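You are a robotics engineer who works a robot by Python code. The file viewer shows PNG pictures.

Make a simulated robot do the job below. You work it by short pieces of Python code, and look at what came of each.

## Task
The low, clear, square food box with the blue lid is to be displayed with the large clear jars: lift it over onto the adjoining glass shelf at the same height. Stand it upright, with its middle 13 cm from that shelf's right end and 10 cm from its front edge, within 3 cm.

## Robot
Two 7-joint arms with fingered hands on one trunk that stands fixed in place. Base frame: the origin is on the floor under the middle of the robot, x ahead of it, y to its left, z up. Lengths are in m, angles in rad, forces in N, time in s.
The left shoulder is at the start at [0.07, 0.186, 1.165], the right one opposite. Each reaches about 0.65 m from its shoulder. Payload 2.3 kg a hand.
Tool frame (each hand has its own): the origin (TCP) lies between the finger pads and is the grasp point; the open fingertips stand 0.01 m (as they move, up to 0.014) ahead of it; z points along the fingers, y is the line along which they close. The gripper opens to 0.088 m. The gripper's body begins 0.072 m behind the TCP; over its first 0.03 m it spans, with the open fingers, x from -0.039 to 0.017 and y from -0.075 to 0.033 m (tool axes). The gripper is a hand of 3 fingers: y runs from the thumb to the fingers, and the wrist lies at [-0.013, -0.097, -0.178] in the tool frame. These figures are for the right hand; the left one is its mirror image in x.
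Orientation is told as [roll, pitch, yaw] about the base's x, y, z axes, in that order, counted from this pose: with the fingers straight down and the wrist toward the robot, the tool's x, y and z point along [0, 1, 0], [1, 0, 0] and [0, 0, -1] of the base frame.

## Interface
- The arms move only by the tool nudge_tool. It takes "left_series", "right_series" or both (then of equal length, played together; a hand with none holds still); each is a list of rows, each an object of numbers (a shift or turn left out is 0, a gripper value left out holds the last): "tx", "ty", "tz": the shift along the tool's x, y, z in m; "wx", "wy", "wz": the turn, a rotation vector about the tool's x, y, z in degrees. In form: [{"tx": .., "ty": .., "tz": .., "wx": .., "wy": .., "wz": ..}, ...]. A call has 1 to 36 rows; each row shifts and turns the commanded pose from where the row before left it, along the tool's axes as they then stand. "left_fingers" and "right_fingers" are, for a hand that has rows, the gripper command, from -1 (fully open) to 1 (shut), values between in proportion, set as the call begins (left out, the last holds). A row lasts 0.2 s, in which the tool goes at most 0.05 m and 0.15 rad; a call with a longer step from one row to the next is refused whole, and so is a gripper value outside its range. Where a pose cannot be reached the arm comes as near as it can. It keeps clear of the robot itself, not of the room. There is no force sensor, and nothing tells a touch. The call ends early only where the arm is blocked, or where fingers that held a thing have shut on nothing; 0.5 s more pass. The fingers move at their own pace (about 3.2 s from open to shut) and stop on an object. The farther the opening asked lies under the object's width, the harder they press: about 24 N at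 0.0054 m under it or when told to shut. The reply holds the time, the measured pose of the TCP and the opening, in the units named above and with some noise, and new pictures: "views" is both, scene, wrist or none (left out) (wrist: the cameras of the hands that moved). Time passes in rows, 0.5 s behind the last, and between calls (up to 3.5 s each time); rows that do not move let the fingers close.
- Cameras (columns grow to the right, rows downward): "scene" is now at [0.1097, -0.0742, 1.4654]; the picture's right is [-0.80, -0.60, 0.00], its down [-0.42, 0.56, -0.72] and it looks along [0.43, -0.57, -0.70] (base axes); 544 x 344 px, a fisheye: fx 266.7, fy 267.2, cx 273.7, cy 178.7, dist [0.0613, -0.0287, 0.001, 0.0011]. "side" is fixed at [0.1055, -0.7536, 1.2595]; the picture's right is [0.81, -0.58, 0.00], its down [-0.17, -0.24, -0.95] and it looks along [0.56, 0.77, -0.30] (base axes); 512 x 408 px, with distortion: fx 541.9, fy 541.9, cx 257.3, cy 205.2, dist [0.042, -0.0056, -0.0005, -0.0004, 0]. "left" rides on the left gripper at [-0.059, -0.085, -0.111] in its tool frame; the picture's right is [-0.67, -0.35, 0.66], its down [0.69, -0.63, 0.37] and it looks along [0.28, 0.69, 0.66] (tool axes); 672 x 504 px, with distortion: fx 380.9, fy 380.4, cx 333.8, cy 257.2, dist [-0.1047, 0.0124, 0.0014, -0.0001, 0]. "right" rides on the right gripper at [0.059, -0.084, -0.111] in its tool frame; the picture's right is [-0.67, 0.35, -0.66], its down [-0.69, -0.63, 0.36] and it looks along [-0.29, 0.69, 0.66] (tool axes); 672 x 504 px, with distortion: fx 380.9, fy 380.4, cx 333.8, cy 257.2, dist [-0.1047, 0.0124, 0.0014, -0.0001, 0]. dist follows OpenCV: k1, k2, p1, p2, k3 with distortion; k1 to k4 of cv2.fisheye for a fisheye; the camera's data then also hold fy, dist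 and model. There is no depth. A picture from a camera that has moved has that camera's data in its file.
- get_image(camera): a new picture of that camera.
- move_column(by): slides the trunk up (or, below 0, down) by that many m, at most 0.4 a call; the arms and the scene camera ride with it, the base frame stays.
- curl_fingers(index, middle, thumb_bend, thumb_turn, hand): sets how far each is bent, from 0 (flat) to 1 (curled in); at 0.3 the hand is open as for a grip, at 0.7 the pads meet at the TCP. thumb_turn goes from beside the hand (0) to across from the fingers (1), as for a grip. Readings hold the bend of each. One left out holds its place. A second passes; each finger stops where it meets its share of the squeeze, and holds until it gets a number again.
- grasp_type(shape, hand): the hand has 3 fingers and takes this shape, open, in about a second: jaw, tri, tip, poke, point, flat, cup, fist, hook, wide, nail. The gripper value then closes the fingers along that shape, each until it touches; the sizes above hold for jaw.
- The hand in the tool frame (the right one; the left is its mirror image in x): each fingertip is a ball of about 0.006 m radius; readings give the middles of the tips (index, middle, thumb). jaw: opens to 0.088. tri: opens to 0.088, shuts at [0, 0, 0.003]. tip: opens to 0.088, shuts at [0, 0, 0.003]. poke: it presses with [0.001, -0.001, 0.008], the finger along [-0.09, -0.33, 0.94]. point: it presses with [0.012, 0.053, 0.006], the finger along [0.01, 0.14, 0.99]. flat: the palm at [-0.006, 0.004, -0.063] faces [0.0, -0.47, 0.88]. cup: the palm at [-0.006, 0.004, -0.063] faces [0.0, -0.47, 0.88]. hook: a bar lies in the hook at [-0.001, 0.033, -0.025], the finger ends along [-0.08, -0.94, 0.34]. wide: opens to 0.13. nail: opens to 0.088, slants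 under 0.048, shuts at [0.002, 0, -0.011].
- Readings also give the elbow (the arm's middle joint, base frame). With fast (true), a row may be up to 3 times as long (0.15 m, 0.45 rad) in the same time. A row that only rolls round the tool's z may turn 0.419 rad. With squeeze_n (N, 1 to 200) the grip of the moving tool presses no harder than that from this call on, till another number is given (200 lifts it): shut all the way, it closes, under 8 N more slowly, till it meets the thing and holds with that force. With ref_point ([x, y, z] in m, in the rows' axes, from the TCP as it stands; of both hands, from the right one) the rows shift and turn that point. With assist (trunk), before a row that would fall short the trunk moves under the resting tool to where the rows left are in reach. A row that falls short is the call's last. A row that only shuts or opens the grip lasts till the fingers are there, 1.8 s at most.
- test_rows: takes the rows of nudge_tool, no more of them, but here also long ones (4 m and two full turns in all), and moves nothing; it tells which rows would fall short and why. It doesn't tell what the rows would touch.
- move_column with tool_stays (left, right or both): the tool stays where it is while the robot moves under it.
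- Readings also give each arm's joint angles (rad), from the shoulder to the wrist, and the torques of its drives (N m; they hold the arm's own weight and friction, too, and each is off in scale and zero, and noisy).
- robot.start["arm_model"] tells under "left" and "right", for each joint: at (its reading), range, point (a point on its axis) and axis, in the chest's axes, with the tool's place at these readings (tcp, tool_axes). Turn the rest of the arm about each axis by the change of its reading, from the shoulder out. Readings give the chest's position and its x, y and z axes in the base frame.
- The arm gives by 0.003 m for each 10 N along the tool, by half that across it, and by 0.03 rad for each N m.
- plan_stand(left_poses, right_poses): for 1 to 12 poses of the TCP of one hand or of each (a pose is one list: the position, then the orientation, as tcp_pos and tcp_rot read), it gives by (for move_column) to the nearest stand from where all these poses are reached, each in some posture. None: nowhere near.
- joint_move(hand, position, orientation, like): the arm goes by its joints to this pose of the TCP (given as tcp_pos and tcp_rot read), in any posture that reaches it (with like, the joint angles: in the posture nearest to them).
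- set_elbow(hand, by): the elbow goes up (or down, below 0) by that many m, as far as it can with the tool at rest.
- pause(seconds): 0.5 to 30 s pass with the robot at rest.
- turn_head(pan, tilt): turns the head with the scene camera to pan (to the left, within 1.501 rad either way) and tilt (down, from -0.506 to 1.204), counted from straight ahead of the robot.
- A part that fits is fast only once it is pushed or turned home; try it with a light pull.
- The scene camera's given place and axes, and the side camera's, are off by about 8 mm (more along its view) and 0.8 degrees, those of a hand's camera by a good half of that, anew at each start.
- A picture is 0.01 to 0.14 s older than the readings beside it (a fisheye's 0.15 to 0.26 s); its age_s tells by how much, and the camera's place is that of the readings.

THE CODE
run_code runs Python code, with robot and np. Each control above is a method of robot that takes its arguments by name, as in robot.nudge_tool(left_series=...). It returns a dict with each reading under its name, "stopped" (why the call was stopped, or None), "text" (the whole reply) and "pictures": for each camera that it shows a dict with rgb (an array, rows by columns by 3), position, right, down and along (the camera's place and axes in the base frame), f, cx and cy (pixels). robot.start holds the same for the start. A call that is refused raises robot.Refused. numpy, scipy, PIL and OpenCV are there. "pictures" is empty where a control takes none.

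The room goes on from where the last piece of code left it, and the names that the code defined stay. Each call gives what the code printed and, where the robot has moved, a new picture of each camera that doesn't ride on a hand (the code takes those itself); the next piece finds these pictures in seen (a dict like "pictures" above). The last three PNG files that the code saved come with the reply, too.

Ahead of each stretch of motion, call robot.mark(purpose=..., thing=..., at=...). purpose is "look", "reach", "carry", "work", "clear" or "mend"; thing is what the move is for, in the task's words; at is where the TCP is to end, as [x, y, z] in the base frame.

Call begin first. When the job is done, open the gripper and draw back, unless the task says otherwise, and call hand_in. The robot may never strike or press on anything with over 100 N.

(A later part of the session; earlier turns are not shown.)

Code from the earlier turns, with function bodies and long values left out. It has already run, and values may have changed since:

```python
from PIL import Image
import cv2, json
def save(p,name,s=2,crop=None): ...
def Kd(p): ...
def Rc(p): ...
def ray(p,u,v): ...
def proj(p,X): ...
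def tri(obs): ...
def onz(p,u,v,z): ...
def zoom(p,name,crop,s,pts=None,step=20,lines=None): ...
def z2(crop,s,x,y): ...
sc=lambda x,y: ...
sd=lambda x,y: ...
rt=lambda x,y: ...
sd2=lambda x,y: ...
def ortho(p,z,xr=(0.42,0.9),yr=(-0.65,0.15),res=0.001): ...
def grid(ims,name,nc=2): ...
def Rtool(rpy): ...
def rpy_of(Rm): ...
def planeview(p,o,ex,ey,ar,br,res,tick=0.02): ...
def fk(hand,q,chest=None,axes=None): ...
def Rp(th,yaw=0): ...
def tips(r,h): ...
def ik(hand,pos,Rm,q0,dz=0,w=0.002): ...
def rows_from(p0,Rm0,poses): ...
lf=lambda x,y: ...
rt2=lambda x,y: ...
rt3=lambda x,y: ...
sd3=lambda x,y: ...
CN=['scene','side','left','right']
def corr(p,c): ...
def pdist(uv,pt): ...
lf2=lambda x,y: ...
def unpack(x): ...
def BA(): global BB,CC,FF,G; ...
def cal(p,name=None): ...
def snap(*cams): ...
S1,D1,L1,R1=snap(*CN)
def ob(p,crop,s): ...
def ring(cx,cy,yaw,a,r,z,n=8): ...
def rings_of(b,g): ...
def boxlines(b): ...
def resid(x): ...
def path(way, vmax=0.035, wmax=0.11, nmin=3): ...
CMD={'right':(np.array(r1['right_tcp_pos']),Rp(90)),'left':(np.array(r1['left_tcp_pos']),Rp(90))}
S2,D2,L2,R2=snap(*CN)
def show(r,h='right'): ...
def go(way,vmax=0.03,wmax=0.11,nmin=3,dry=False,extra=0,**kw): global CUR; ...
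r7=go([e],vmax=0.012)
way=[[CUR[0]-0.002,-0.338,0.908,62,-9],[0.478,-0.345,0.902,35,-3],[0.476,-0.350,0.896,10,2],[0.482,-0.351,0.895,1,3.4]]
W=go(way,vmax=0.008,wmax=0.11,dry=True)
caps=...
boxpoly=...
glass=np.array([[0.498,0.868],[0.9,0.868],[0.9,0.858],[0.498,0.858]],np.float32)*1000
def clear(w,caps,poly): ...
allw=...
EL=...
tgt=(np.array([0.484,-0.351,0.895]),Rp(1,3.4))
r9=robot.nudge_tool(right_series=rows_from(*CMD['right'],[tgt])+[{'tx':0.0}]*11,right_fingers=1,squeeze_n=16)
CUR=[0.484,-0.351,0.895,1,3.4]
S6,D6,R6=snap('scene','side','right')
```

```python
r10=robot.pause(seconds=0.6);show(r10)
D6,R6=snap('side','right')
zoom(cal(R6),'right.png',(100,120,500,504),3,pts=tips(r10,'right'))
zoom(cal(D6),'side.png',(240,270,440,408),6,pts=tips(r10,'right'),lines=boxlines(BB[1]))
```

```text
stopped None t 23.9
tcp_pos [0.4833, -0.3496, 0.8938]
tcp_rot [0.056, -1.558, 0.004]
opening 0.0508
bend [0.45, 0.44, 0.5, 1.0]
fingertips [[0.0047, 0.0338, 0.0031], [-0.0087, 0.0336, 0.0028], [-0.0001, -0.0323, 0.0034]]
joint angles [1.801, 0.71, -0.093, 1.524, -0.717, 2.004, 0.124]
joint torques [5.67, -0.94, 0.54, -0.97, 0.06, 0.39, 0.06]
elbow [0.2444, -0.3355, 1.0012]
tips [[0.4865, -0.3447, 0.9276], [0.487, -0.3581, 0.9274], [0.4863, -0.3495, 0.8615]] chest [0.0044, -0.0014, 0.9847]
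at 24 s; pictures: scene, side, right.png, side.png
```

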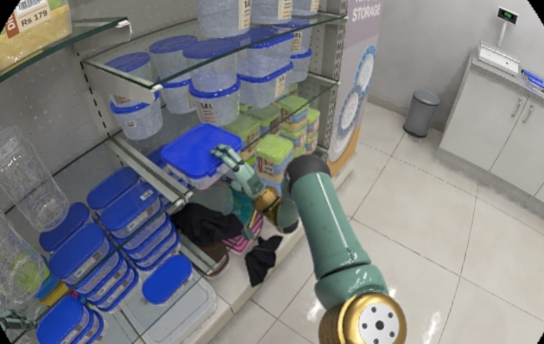

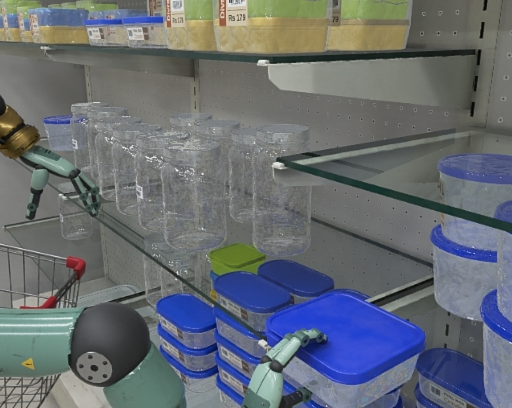

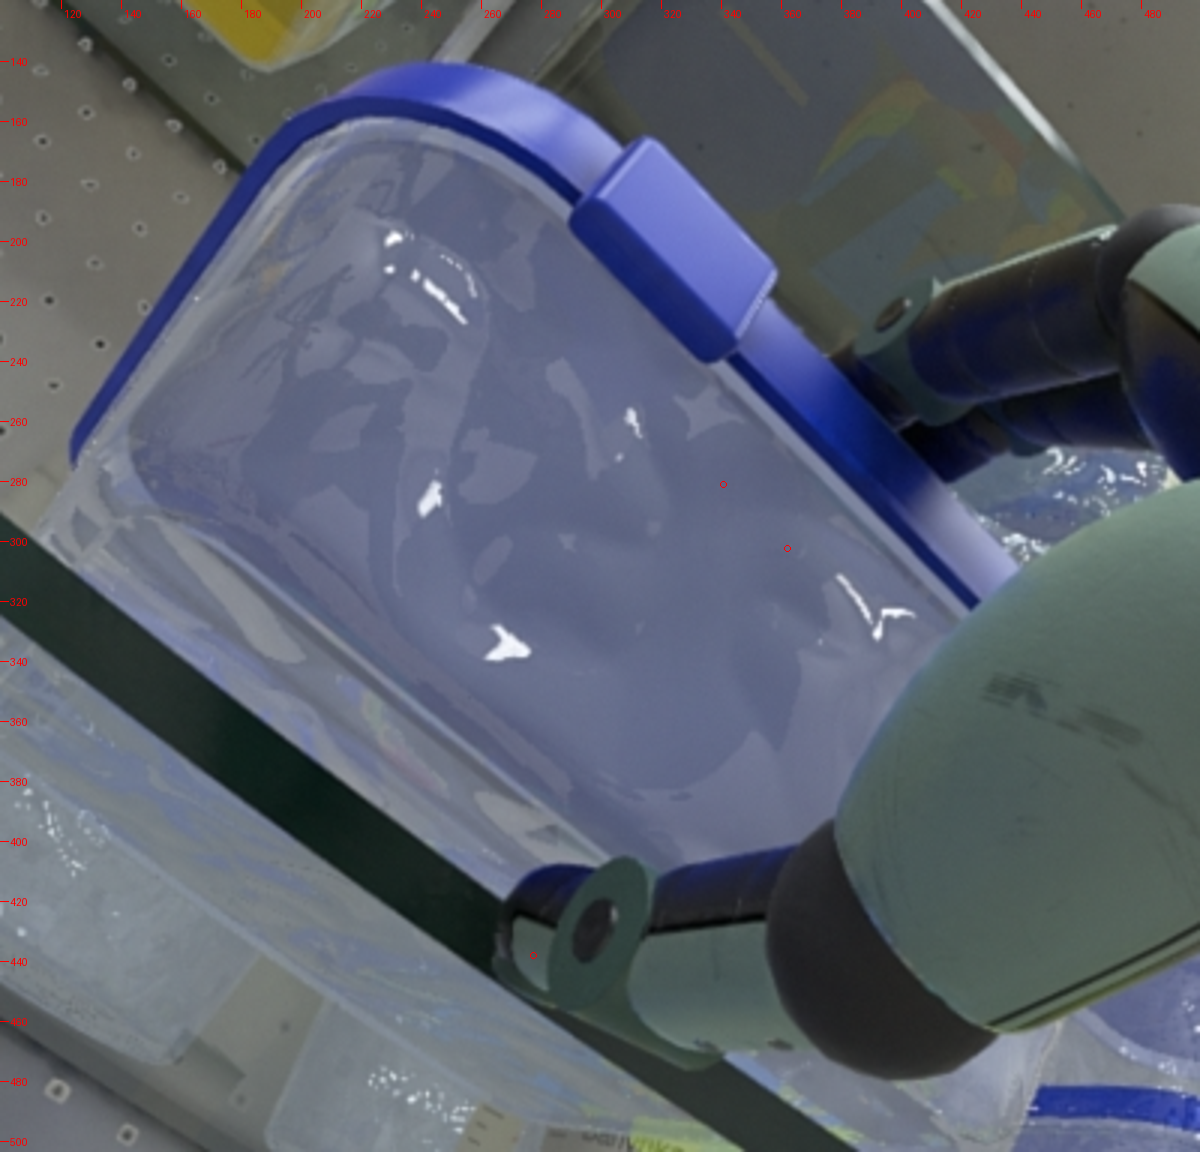

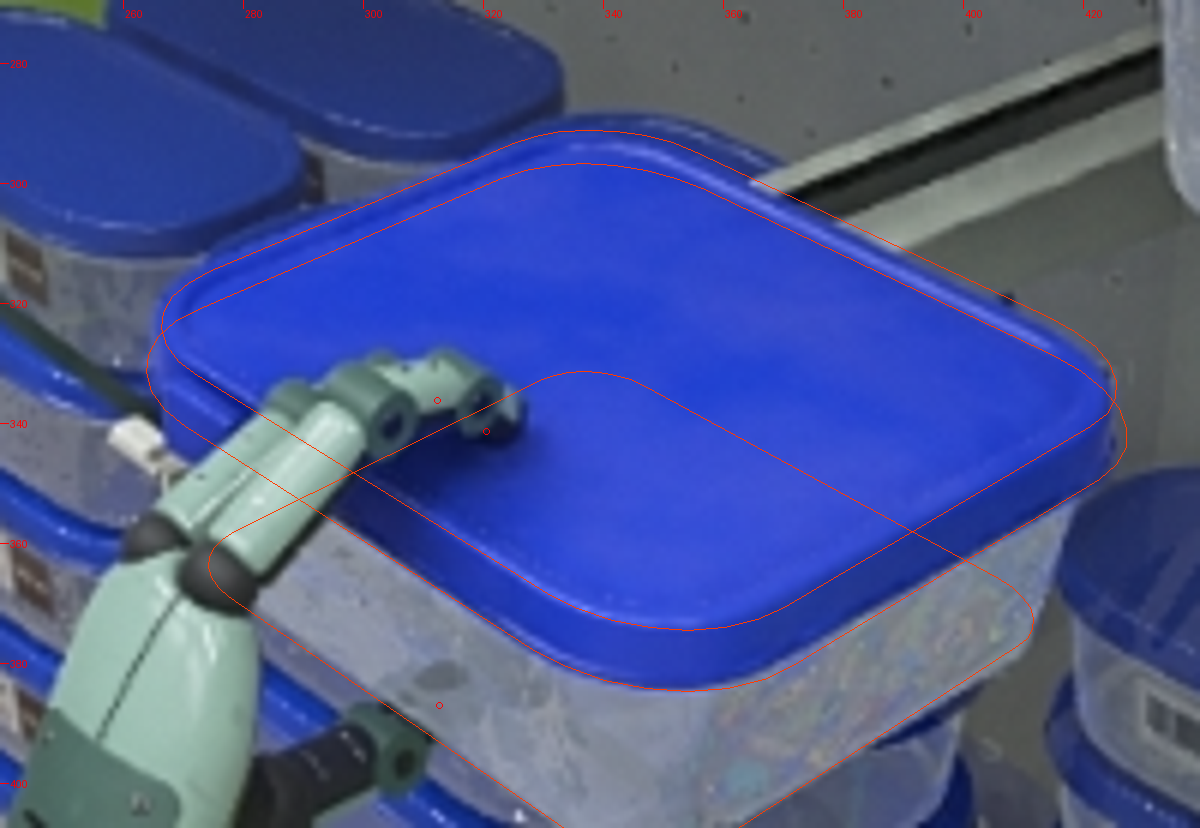

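```python
robot.mark(purpose="carry",thing="low clear square food box with the blue lid",at=[0.484,-0.120,0.895])
r11=go([[0.484,-0.349,0.935,1,3.4]],vmax=0.012)
S7,D7,R7=snap('scene','side','right')
def pose(r): return np.array(r['right_tcp_pos']),Rtool(r['right_tcp_rot'])
def moved(lines,ra,rb):
    pa,Ra=pose(ra);pb,Rb=pose(rb)
    return [(l-pa)@Ra@Rb.T+pb for l in lines]
zoom(cal(R7),'right.png',(100,120,500,504),3,pts=tips(r11,'right'))
zoom(cal(D7),'side.png',(240,240,440,408),5,pts=tips(r11,'right'),lines=moved(boxlines(BB[1]),r10,r11))
```

```text
stopped None t 25.9
tcp_pos [0.4836, -0.3477, 0.9332]
tcp_rot [0.131, -1.553, -0.071]
opening 0.0508
bend [0.45, 0.45, 0.5, 0.99]
fingertips [[0.0036, 0.034, 0.0031], [-0.0087, 0.0336, 0.0028], [0.0007, -0.033, 0.0023]]
joint angles [2.049, 0.873, -0.049, 1.672, -0.934, 1.826, -0.024]
joint torques [4.86, -2.25, 1.83, -1.43, -0.04, 0.77, 0.08]
elbow [0.2081, -0.3626, 1.0329]
tips [[0.4871, -0.344, 0.9671], [0.4875, -0.3563, 0.9667], [0.4853, -0.3468, 0.9002]] chest [0.0044, -0.0018, 0.9851]
at 26 s; pictures: scene, side, right.png, side.png
```

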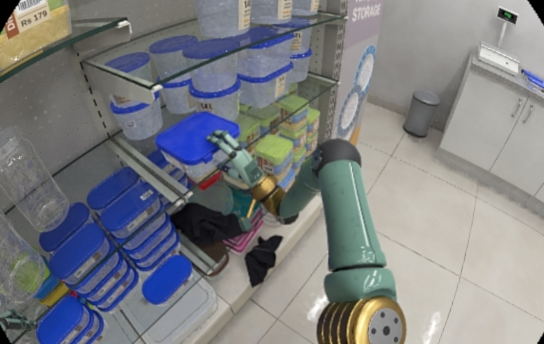

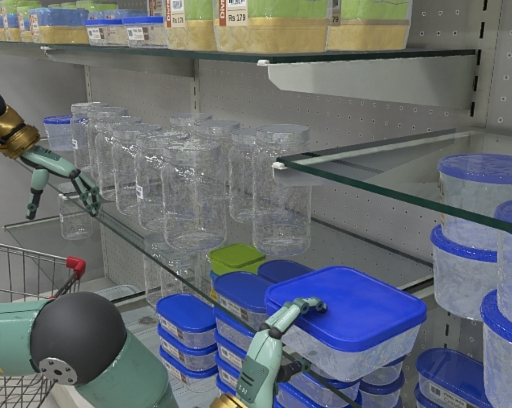

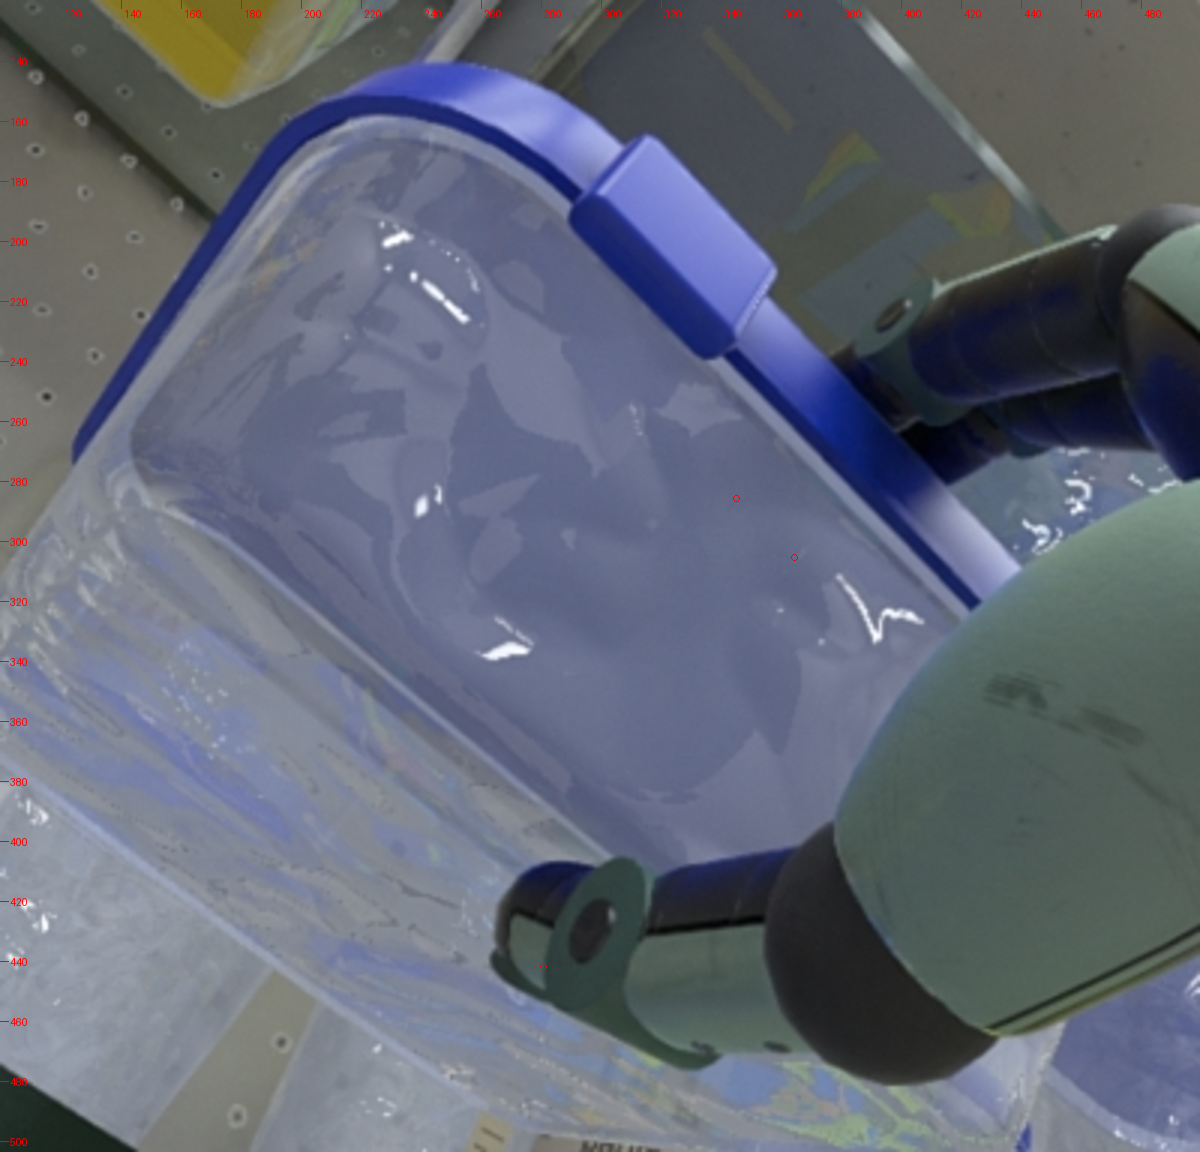

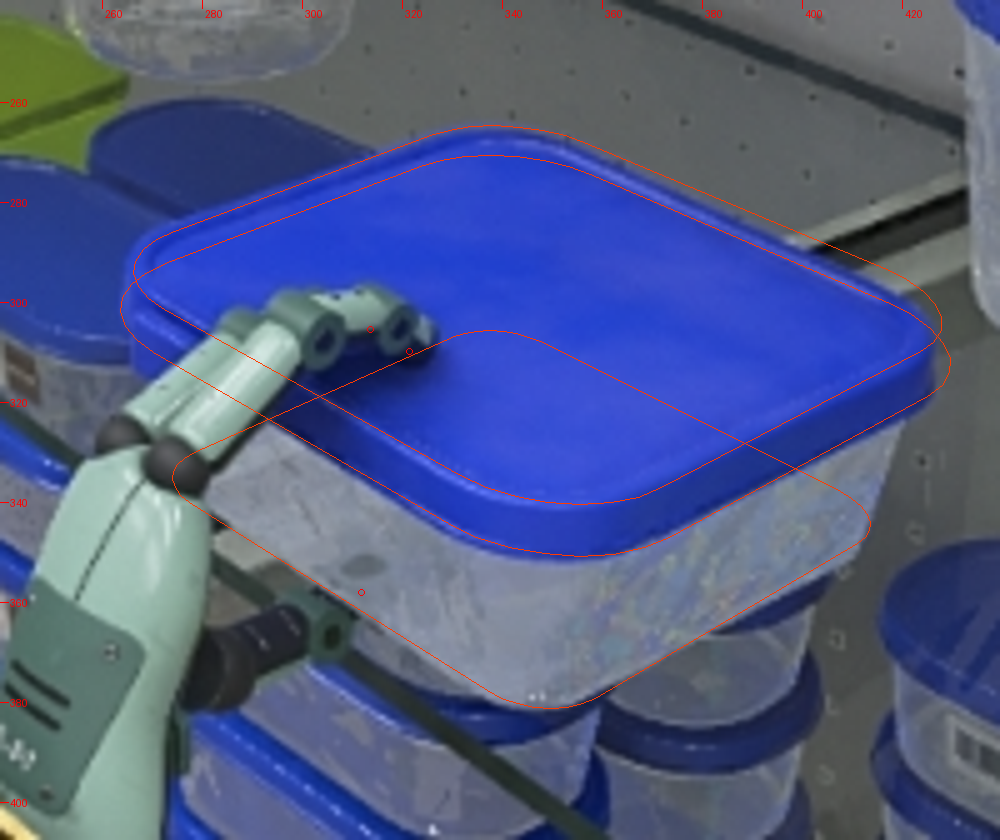

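```python
robot.mark(purpose="carry",thing="low clear square food box with the blue lid",at=[0.484,-0.119,0.8955])
r12=go([[0.484,-0.25,0.937,1,2],[0.484,-0.145,0.93,1,0.3],[0.484,-0.121,0.912,1,0],[0.484,-0.119,0.8955,1,0]],vmax=0.018)
S8,D8,L8,R8=snap(*CN)
BL=moved(boxlines(BB[1]),r10,r12)
zoom(cal(R8),'right.png',(100,120,500,504),3,pts=tips(r12,'right'))
zoom(cal(D8),'side.png',(140,200,380,380),5,pts=tips(r12,'right'),lines=BL)
zoom(cal(L8),'left.png',(250,0,600,260),3.5,pts=tips(r12,'right'),lines=BL)
print(BL[2].mean(0),BL[2][:,2].min(),BL[2][:,2].max())
```

```text
stopped None t 30.6
tcp_pos [0.4835, -0.1192, 0.8944]
tcp_rot [-0.309, -1.553, 0.312]
opening 0.051
bend [0.45, 0.44, 0.49, 0.99]
fingertips [[0.0047, 0.0341, 0.003], [-0.0086, 0.0342, 0.0035], [-0.0001, -0.0313, 0.0031]]
joint angles [1.304, 0.62, 1.045, 1.861, -1.08, 1.789, -1.042]
joint torques [5.74, 0.63, 2.29, 0.29, -0.37, 0.22, 0.08]
elbow [0.2595, -0.3005, 0.9221]
tips [[0.4871, -0.1143, 0.9284], [0.4876, -0.1276, 0.9286], [0.4861, -0.1195, 0.8631]] chest [0.0027, 0.0004, 0.9862]
[ 0.53768898 -0.1200525   0.86878   ] 0.8681818599417767 0.8694122422572237
at 31 s; pictures: scene, side, right.png, side.png, left.png
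```

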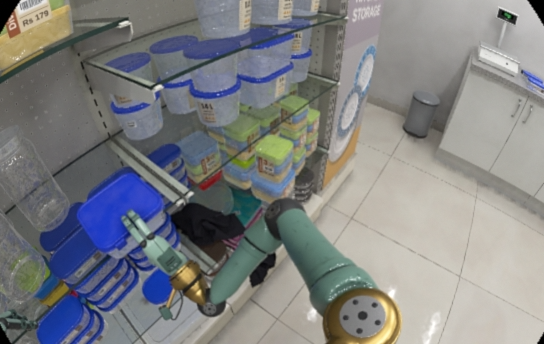

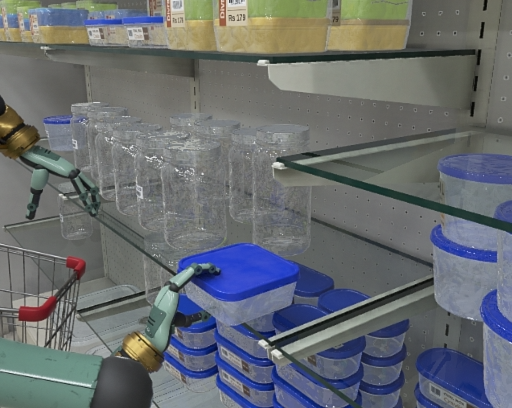

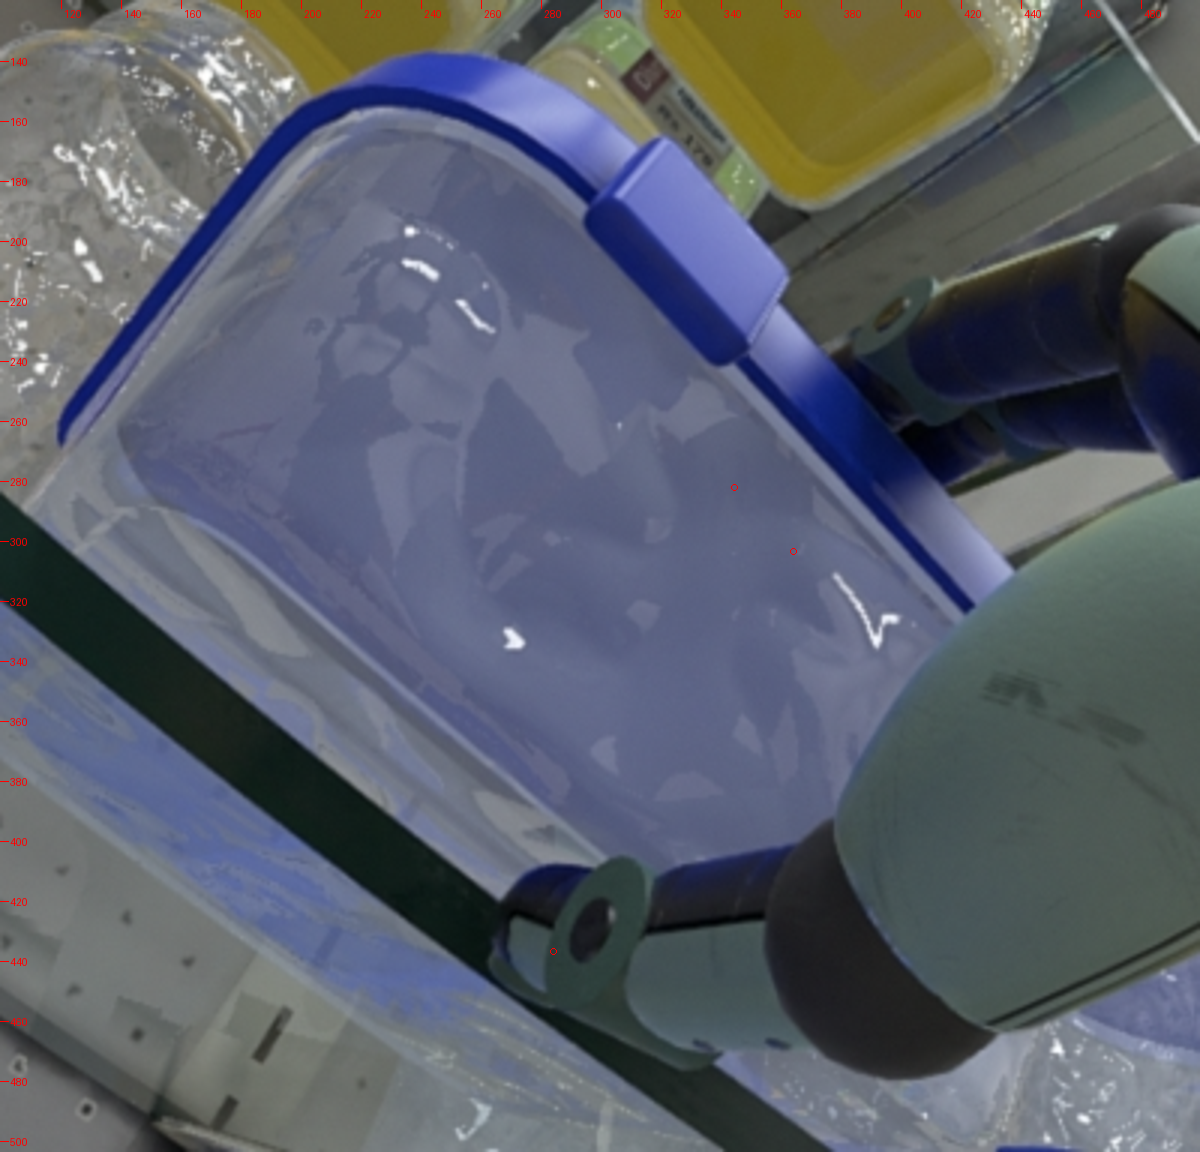

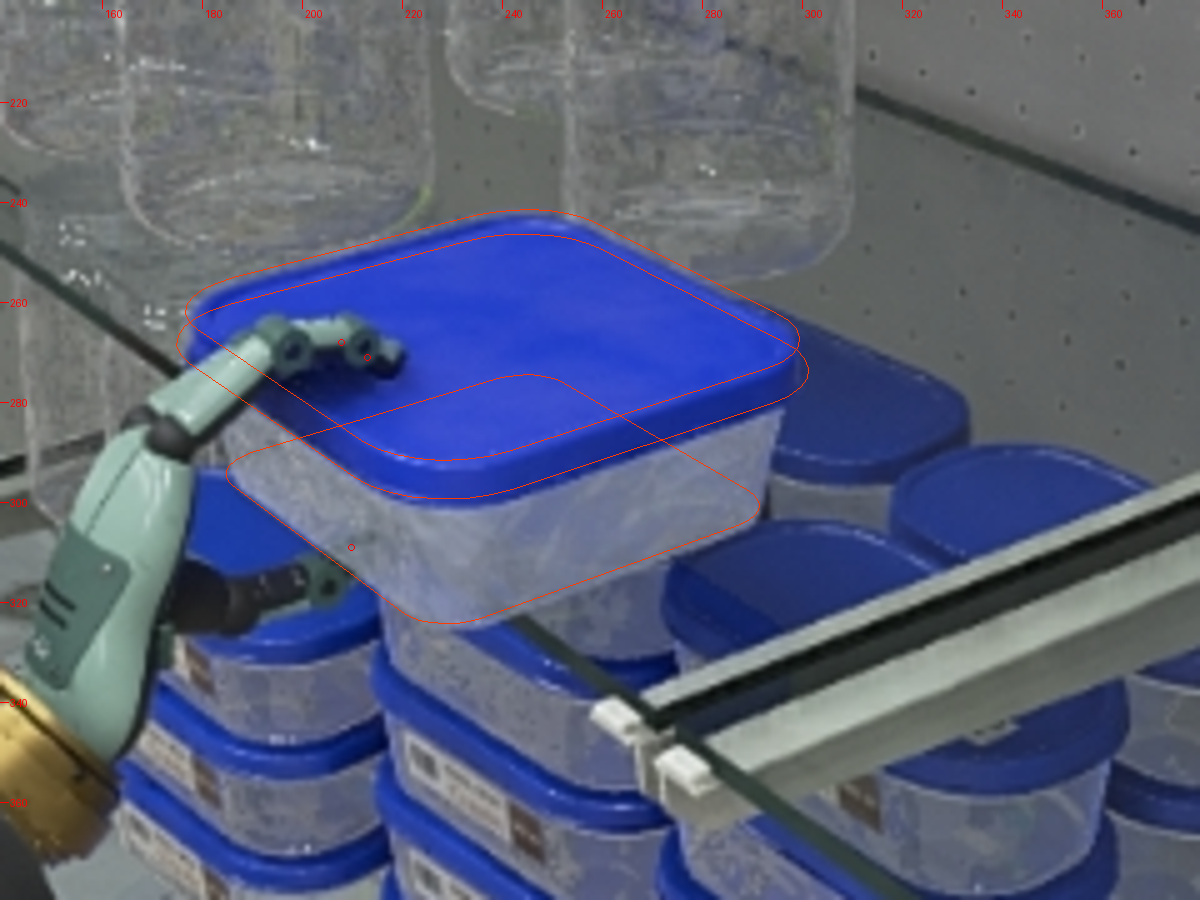

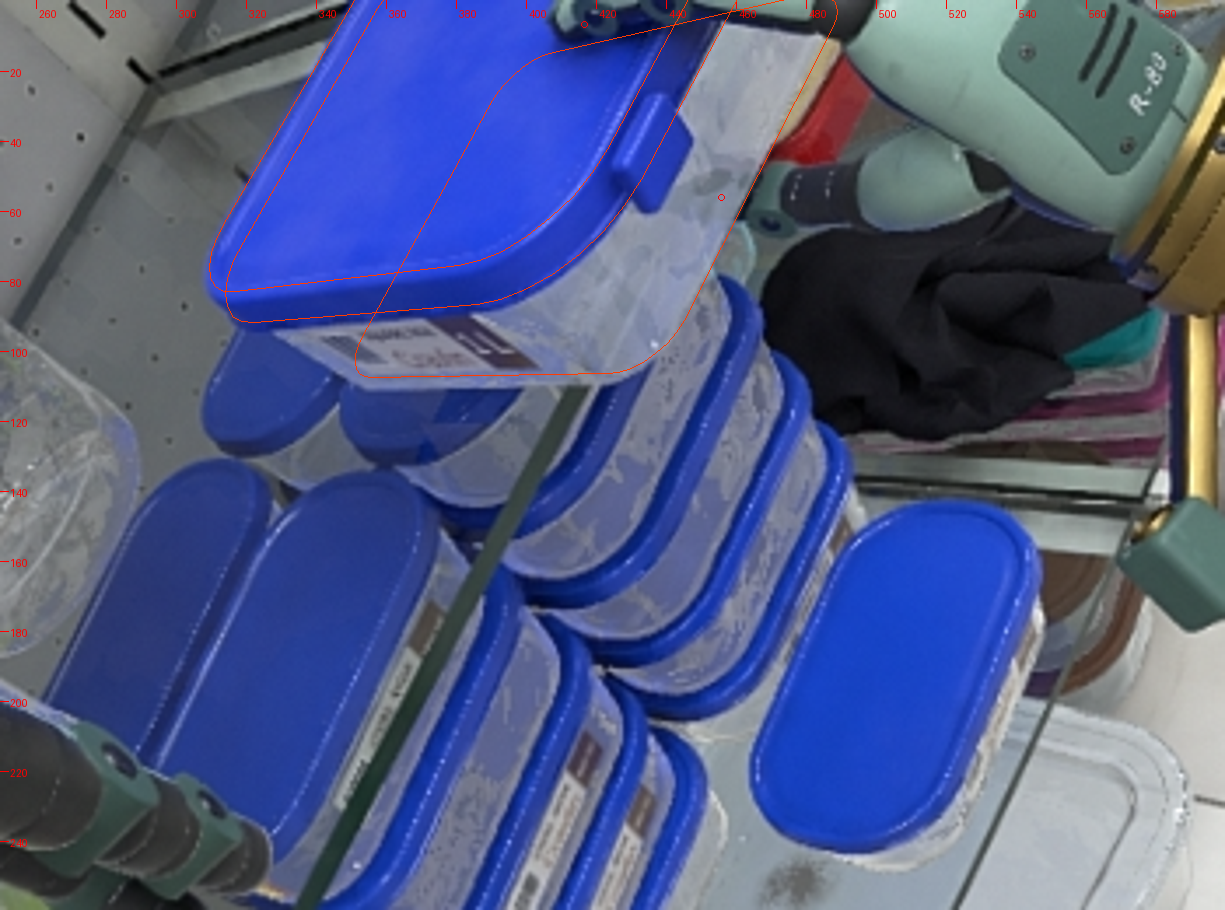

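```python
robot.mark(purpose="clear",thing="low clear square food box with the blue lid",at=[0.484,-0.119,0.8955])
r13=robot.nudge_tool(right_series=[{'tx':0.0}],right_fingers=-0.42);show(r13)
if r13['right_opening']>0.075:
    robot.mark(purpose="reach",thing="low clear square food box with the blue lid",at=[0.449,-0.117,0.939])
    r14=go([[0.458,-0.119,0.90,2,0],[0.448,-0.118,0.918,3,0],[0.449,-0.117,0.939,4,0]],vmax=0.013)
    S9,D9,L9,R9=snap(*CN)
    grid([ortho(cal(p),G[2],(0.42,0.72),(-0.28,0.04),0.0007) for p in (S9,D9,L9)],'o1.png',3)
    zoom(cal(D9),'side.png',(140,200,380,380),4,pts=tips(r14,'right'),lines=BL)
    zoom(cal(R9),'right.png',(0,0,672,504),1.6,pts=tips(r14,'right'),lines=BL)
```

```text
stopped None t 32.5
tcp_pos [0.4835, -0.1193, 0.8944]
tcp_rot [-0.273, -1.551, 0.275]
opening 0.091
bend [0.3, 0.29, 0.37, 0.98]
fingertips [[0.005, 0.0494, 0.0031], [-0.0094, 0.0518, 0.0017], [0.0, -0.0538, -0.0001]]
joint angles [1.304, 0.621, 1.047, 1.862, -1.079, 1.789, -1.044]
joint torques [5.47, 0.24, 2.51, 0.41, -0.36, 0.25, 0.05]
elbow [0.2578, -0.3041, 0.9237]
tips [[0.4875, -0.114, 0.9437], [0.4862, -0.1284, 0.9462], [0.4824, -0.1196, 0.8406]] chest [0.0027, 0.0003, 0.9862]
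stopped None t 34.5
tcp_pos [0.4496, -0.1154, 0.9375]
tcp_rot [0.006, -1.502, -0.005]
opening 0.0897
bend [0.3, 0.29, 0.35, 0.97]
fingertips [[0.0058, 0.0487, 0.0019], [-0.0094, 0.0518, 0.0017], [0.0, -0.0538, -0.0001]]
joint angles [1.306, 0.749, 1.196, 2.208, -1.066, 1.744, -1.314]
joint torques [4.94, -0.22, 2.59, 0.52, -0.55, 0.21, 0.04]
elbow [0.2455, -0.327, 0.9276]
tips [[0.4548, -0.1096, 0.986], [0.4549, -0.1248, 0.9891], [0.4458, -0.1154, 0.8838]] chest [0.0033, -0.0003, 0.9841]
at 35 s; pictures: scene, side, o1.png, side.png, right.png
```

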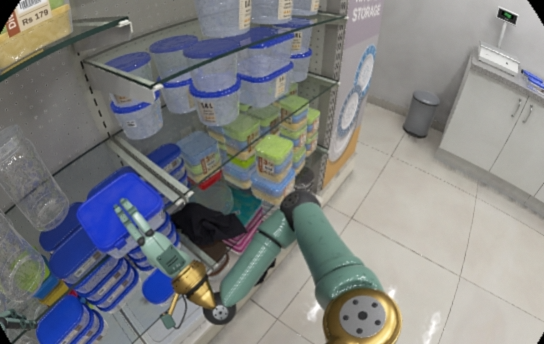

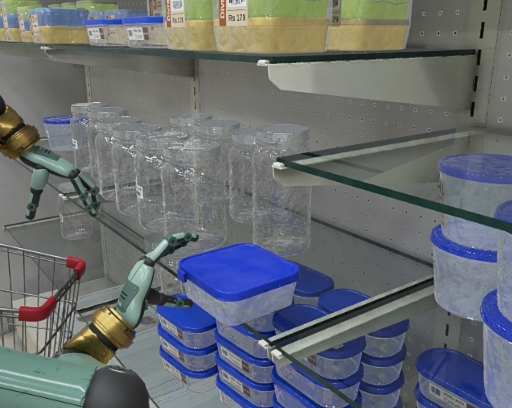

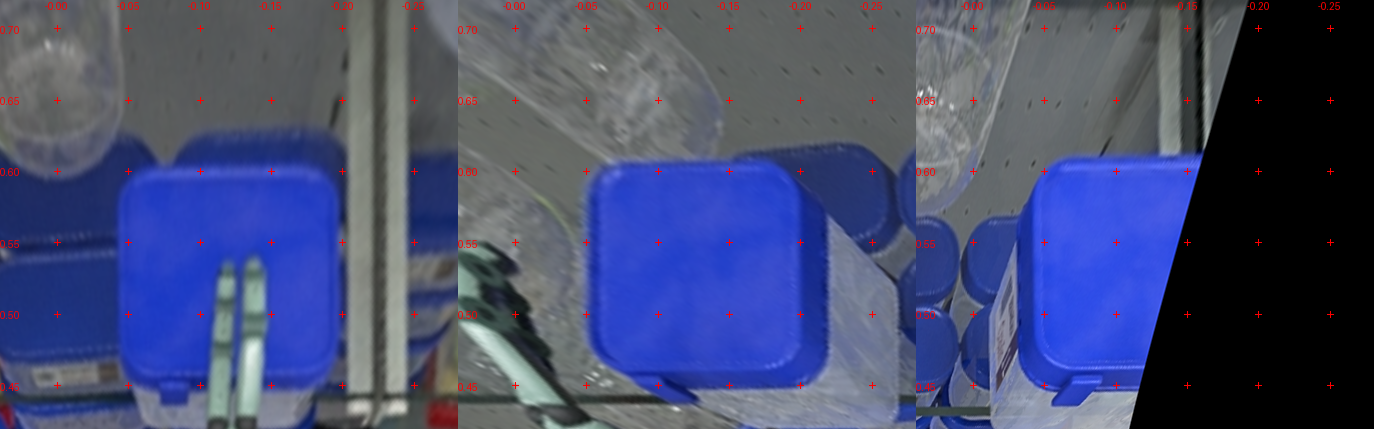

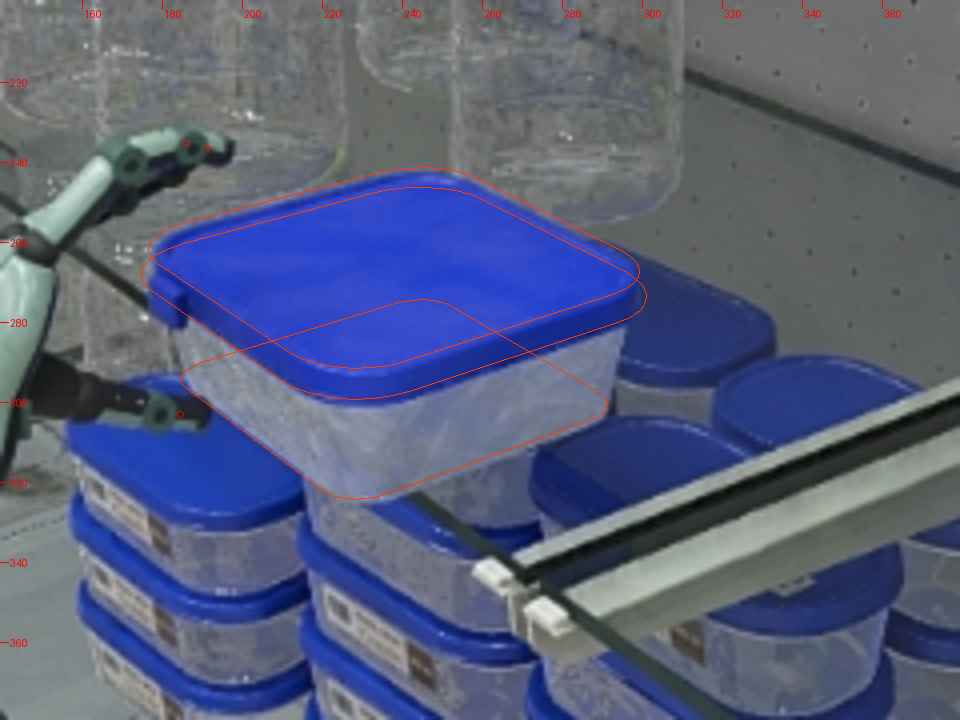

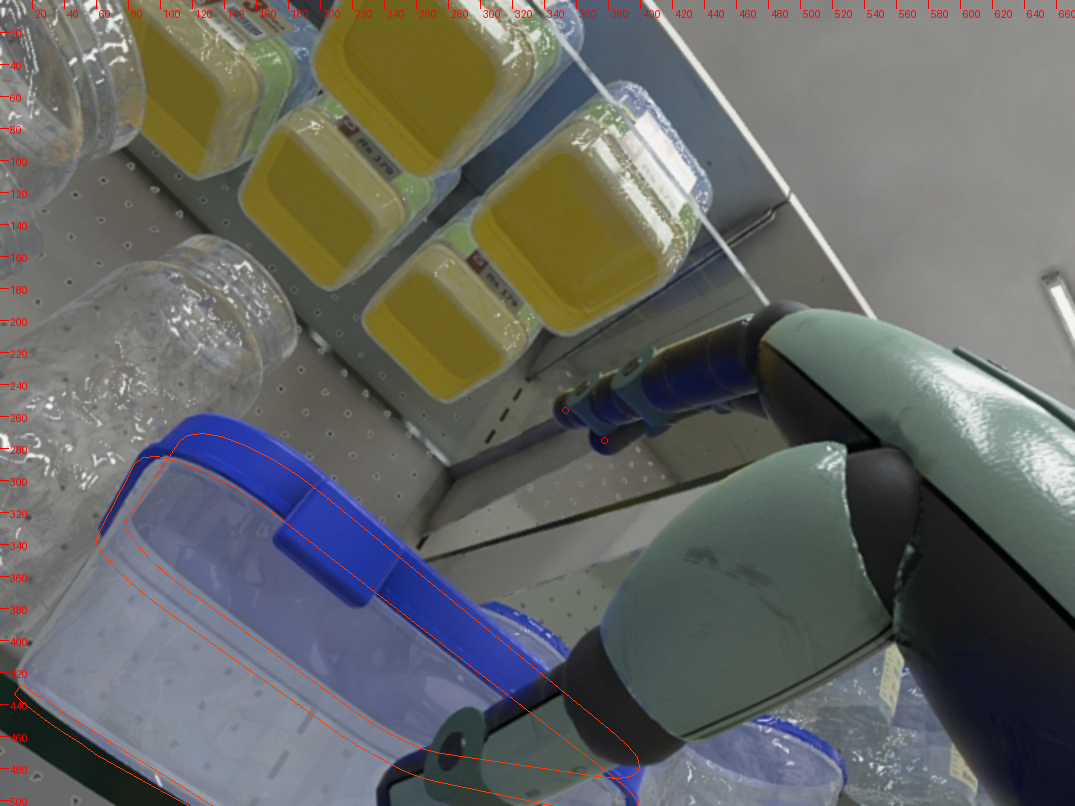

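```python
robot.mark(purpose="work",thing="low clear square food box with the blue lid",at=[0.527,-0.12,0.941])
r15=go([[0.461,-0.12,0.941,4,0],[0.527,-0.12,0.941,4,0]],vmax=0.009)
S10,D10,L10,R10=snap(*CN)
grid([ortho(cal(p),z,(0.45,0.78),(-0.28,0.04),0.0007) for z in (G[2],G[6]) for p in (S10,D10,L10)],'o1.png',3)
zoom(cal(D10),'side.png',(140,200,380,380),4,pts=tips(r15,'right'),lines=boxlines([0.598,-0.119,0]))
```

```text
stopped None t 37.1
tcp_pos [0.5265, -0.119, 0.939]
tcp_rot [0.001, -1.505, -0.002]
opening 0.0897
bend [0.3, 0.29, 0.35, 0.97]
fingertips [[0.0058, 0.0487, 0.0019], [-0.0094, 0.0518, 0.0017], [0.0, -0.0538, -0.0001]]
joint angles [1.377, 0.661, 1.246, 1.841, -0.935, 1.536, -1.086]
joint torques [5.97, -0.3, 3.01, 0.04, -0.36, 0.18, 0.05]
elbow [0.2587, -0.3072, 0.9382]
tips [[0.5316, -0.1132, 0.9875], [0.5316, -0.1284, 0.9906], [0.5229, -0.119, 0.8853]] chest [0.0036, -0.0001, 0.9841]
at 37 s; pictures: scene, side, o1.png, side.png
```

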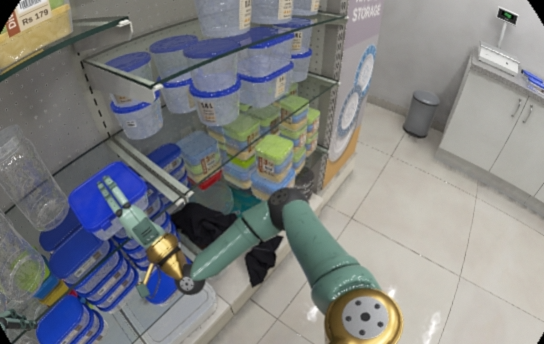

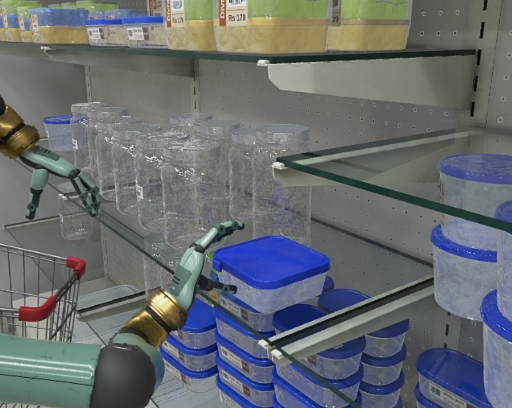

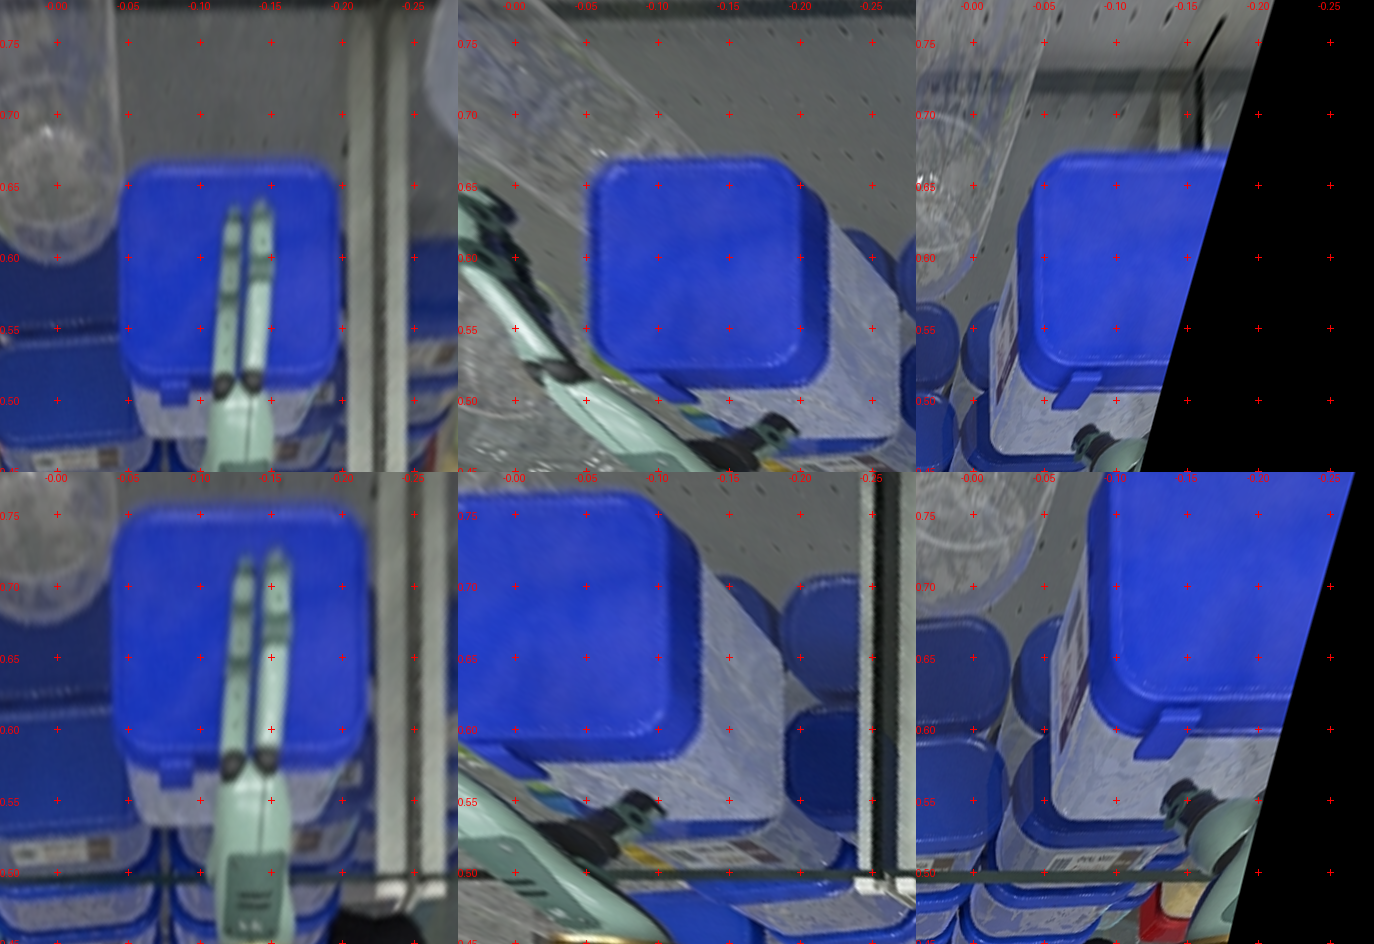

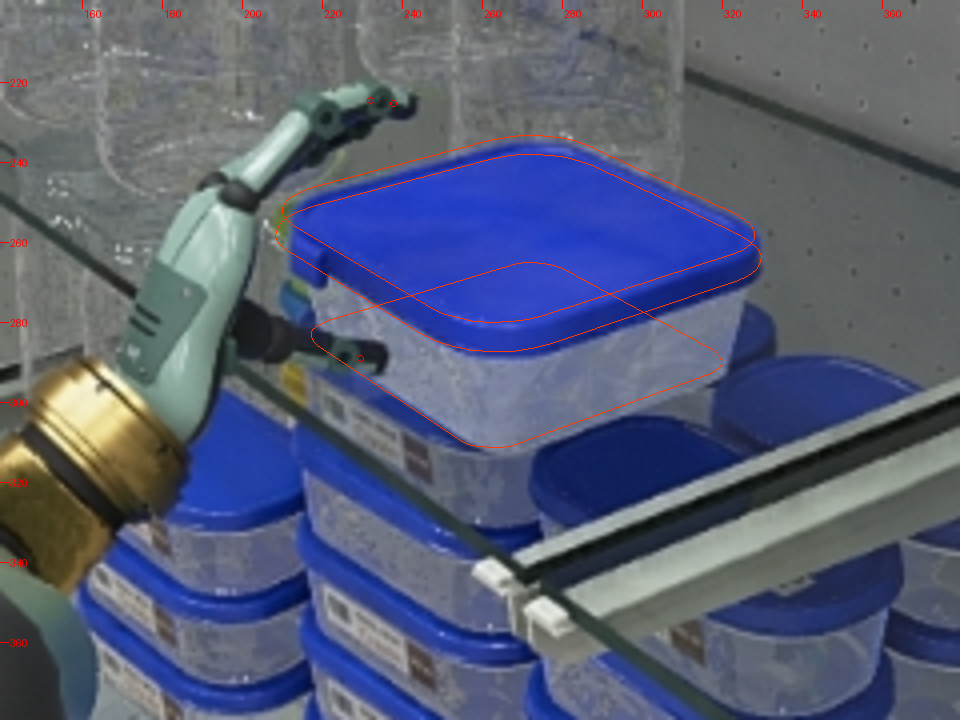

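```python
robot.mark(purpose="clear",thing="low clear square food box with the blue lid",at=[0.41,-0.2,0.945])
r16=go([[0.49,-0.125,0.943,4,2],[0.41,-0.20,0.945,6,25]],vmax=0.025)
if r16:
    S11,D11,L11=snap('scene','side','left')
    grid([ortho(cal(p),z,(0.45,0.78),(-0.28,0.04),0.0007) for z in (G[2],G[6]) for p in (S11,D11,L11)],'o1.png',3)
    I=lambda p:Image.fromarray(np.asarray(p['rgb']).astype(np.uint8)).resize((680,500),Image.LANCZOS)
    grid([I(D1),I(D11),I(S2),I(S11)],'cmp.png')
```

```text
stopped None t 39.7
tcp_pos [0.4101, -0.1986, 0.9448]
tcp_rot [0.027, -1.466, 0.412]
opening 0.0897
bend [0.3, 0.29, 0.35, 0.97]
fingertips [[0.0058, 0.0487, 0.0019], [-0.0094, 0.0518, 0.0017], [0.0, -0.0538, -0.0001]]
joint angles [1.511, 1.503, 1.012, 2.244, -1.599, 1.084, -0.41]
joint torques [3.09, -0.06, 2.61, 0.84, -0.12, 0.48, 0.01]
elbow [0.103, -0.4139, 0.9717]
tips [[0.414, -0.1905, 0.9931], [0.4206, -0.2042, 0.9961], [0.4049, -0.2009, 0.8913]] chest [0.0027, -0.0006, 0.9851]
at 40 s; pictures: scene, side, o1.png, cmp.png
```

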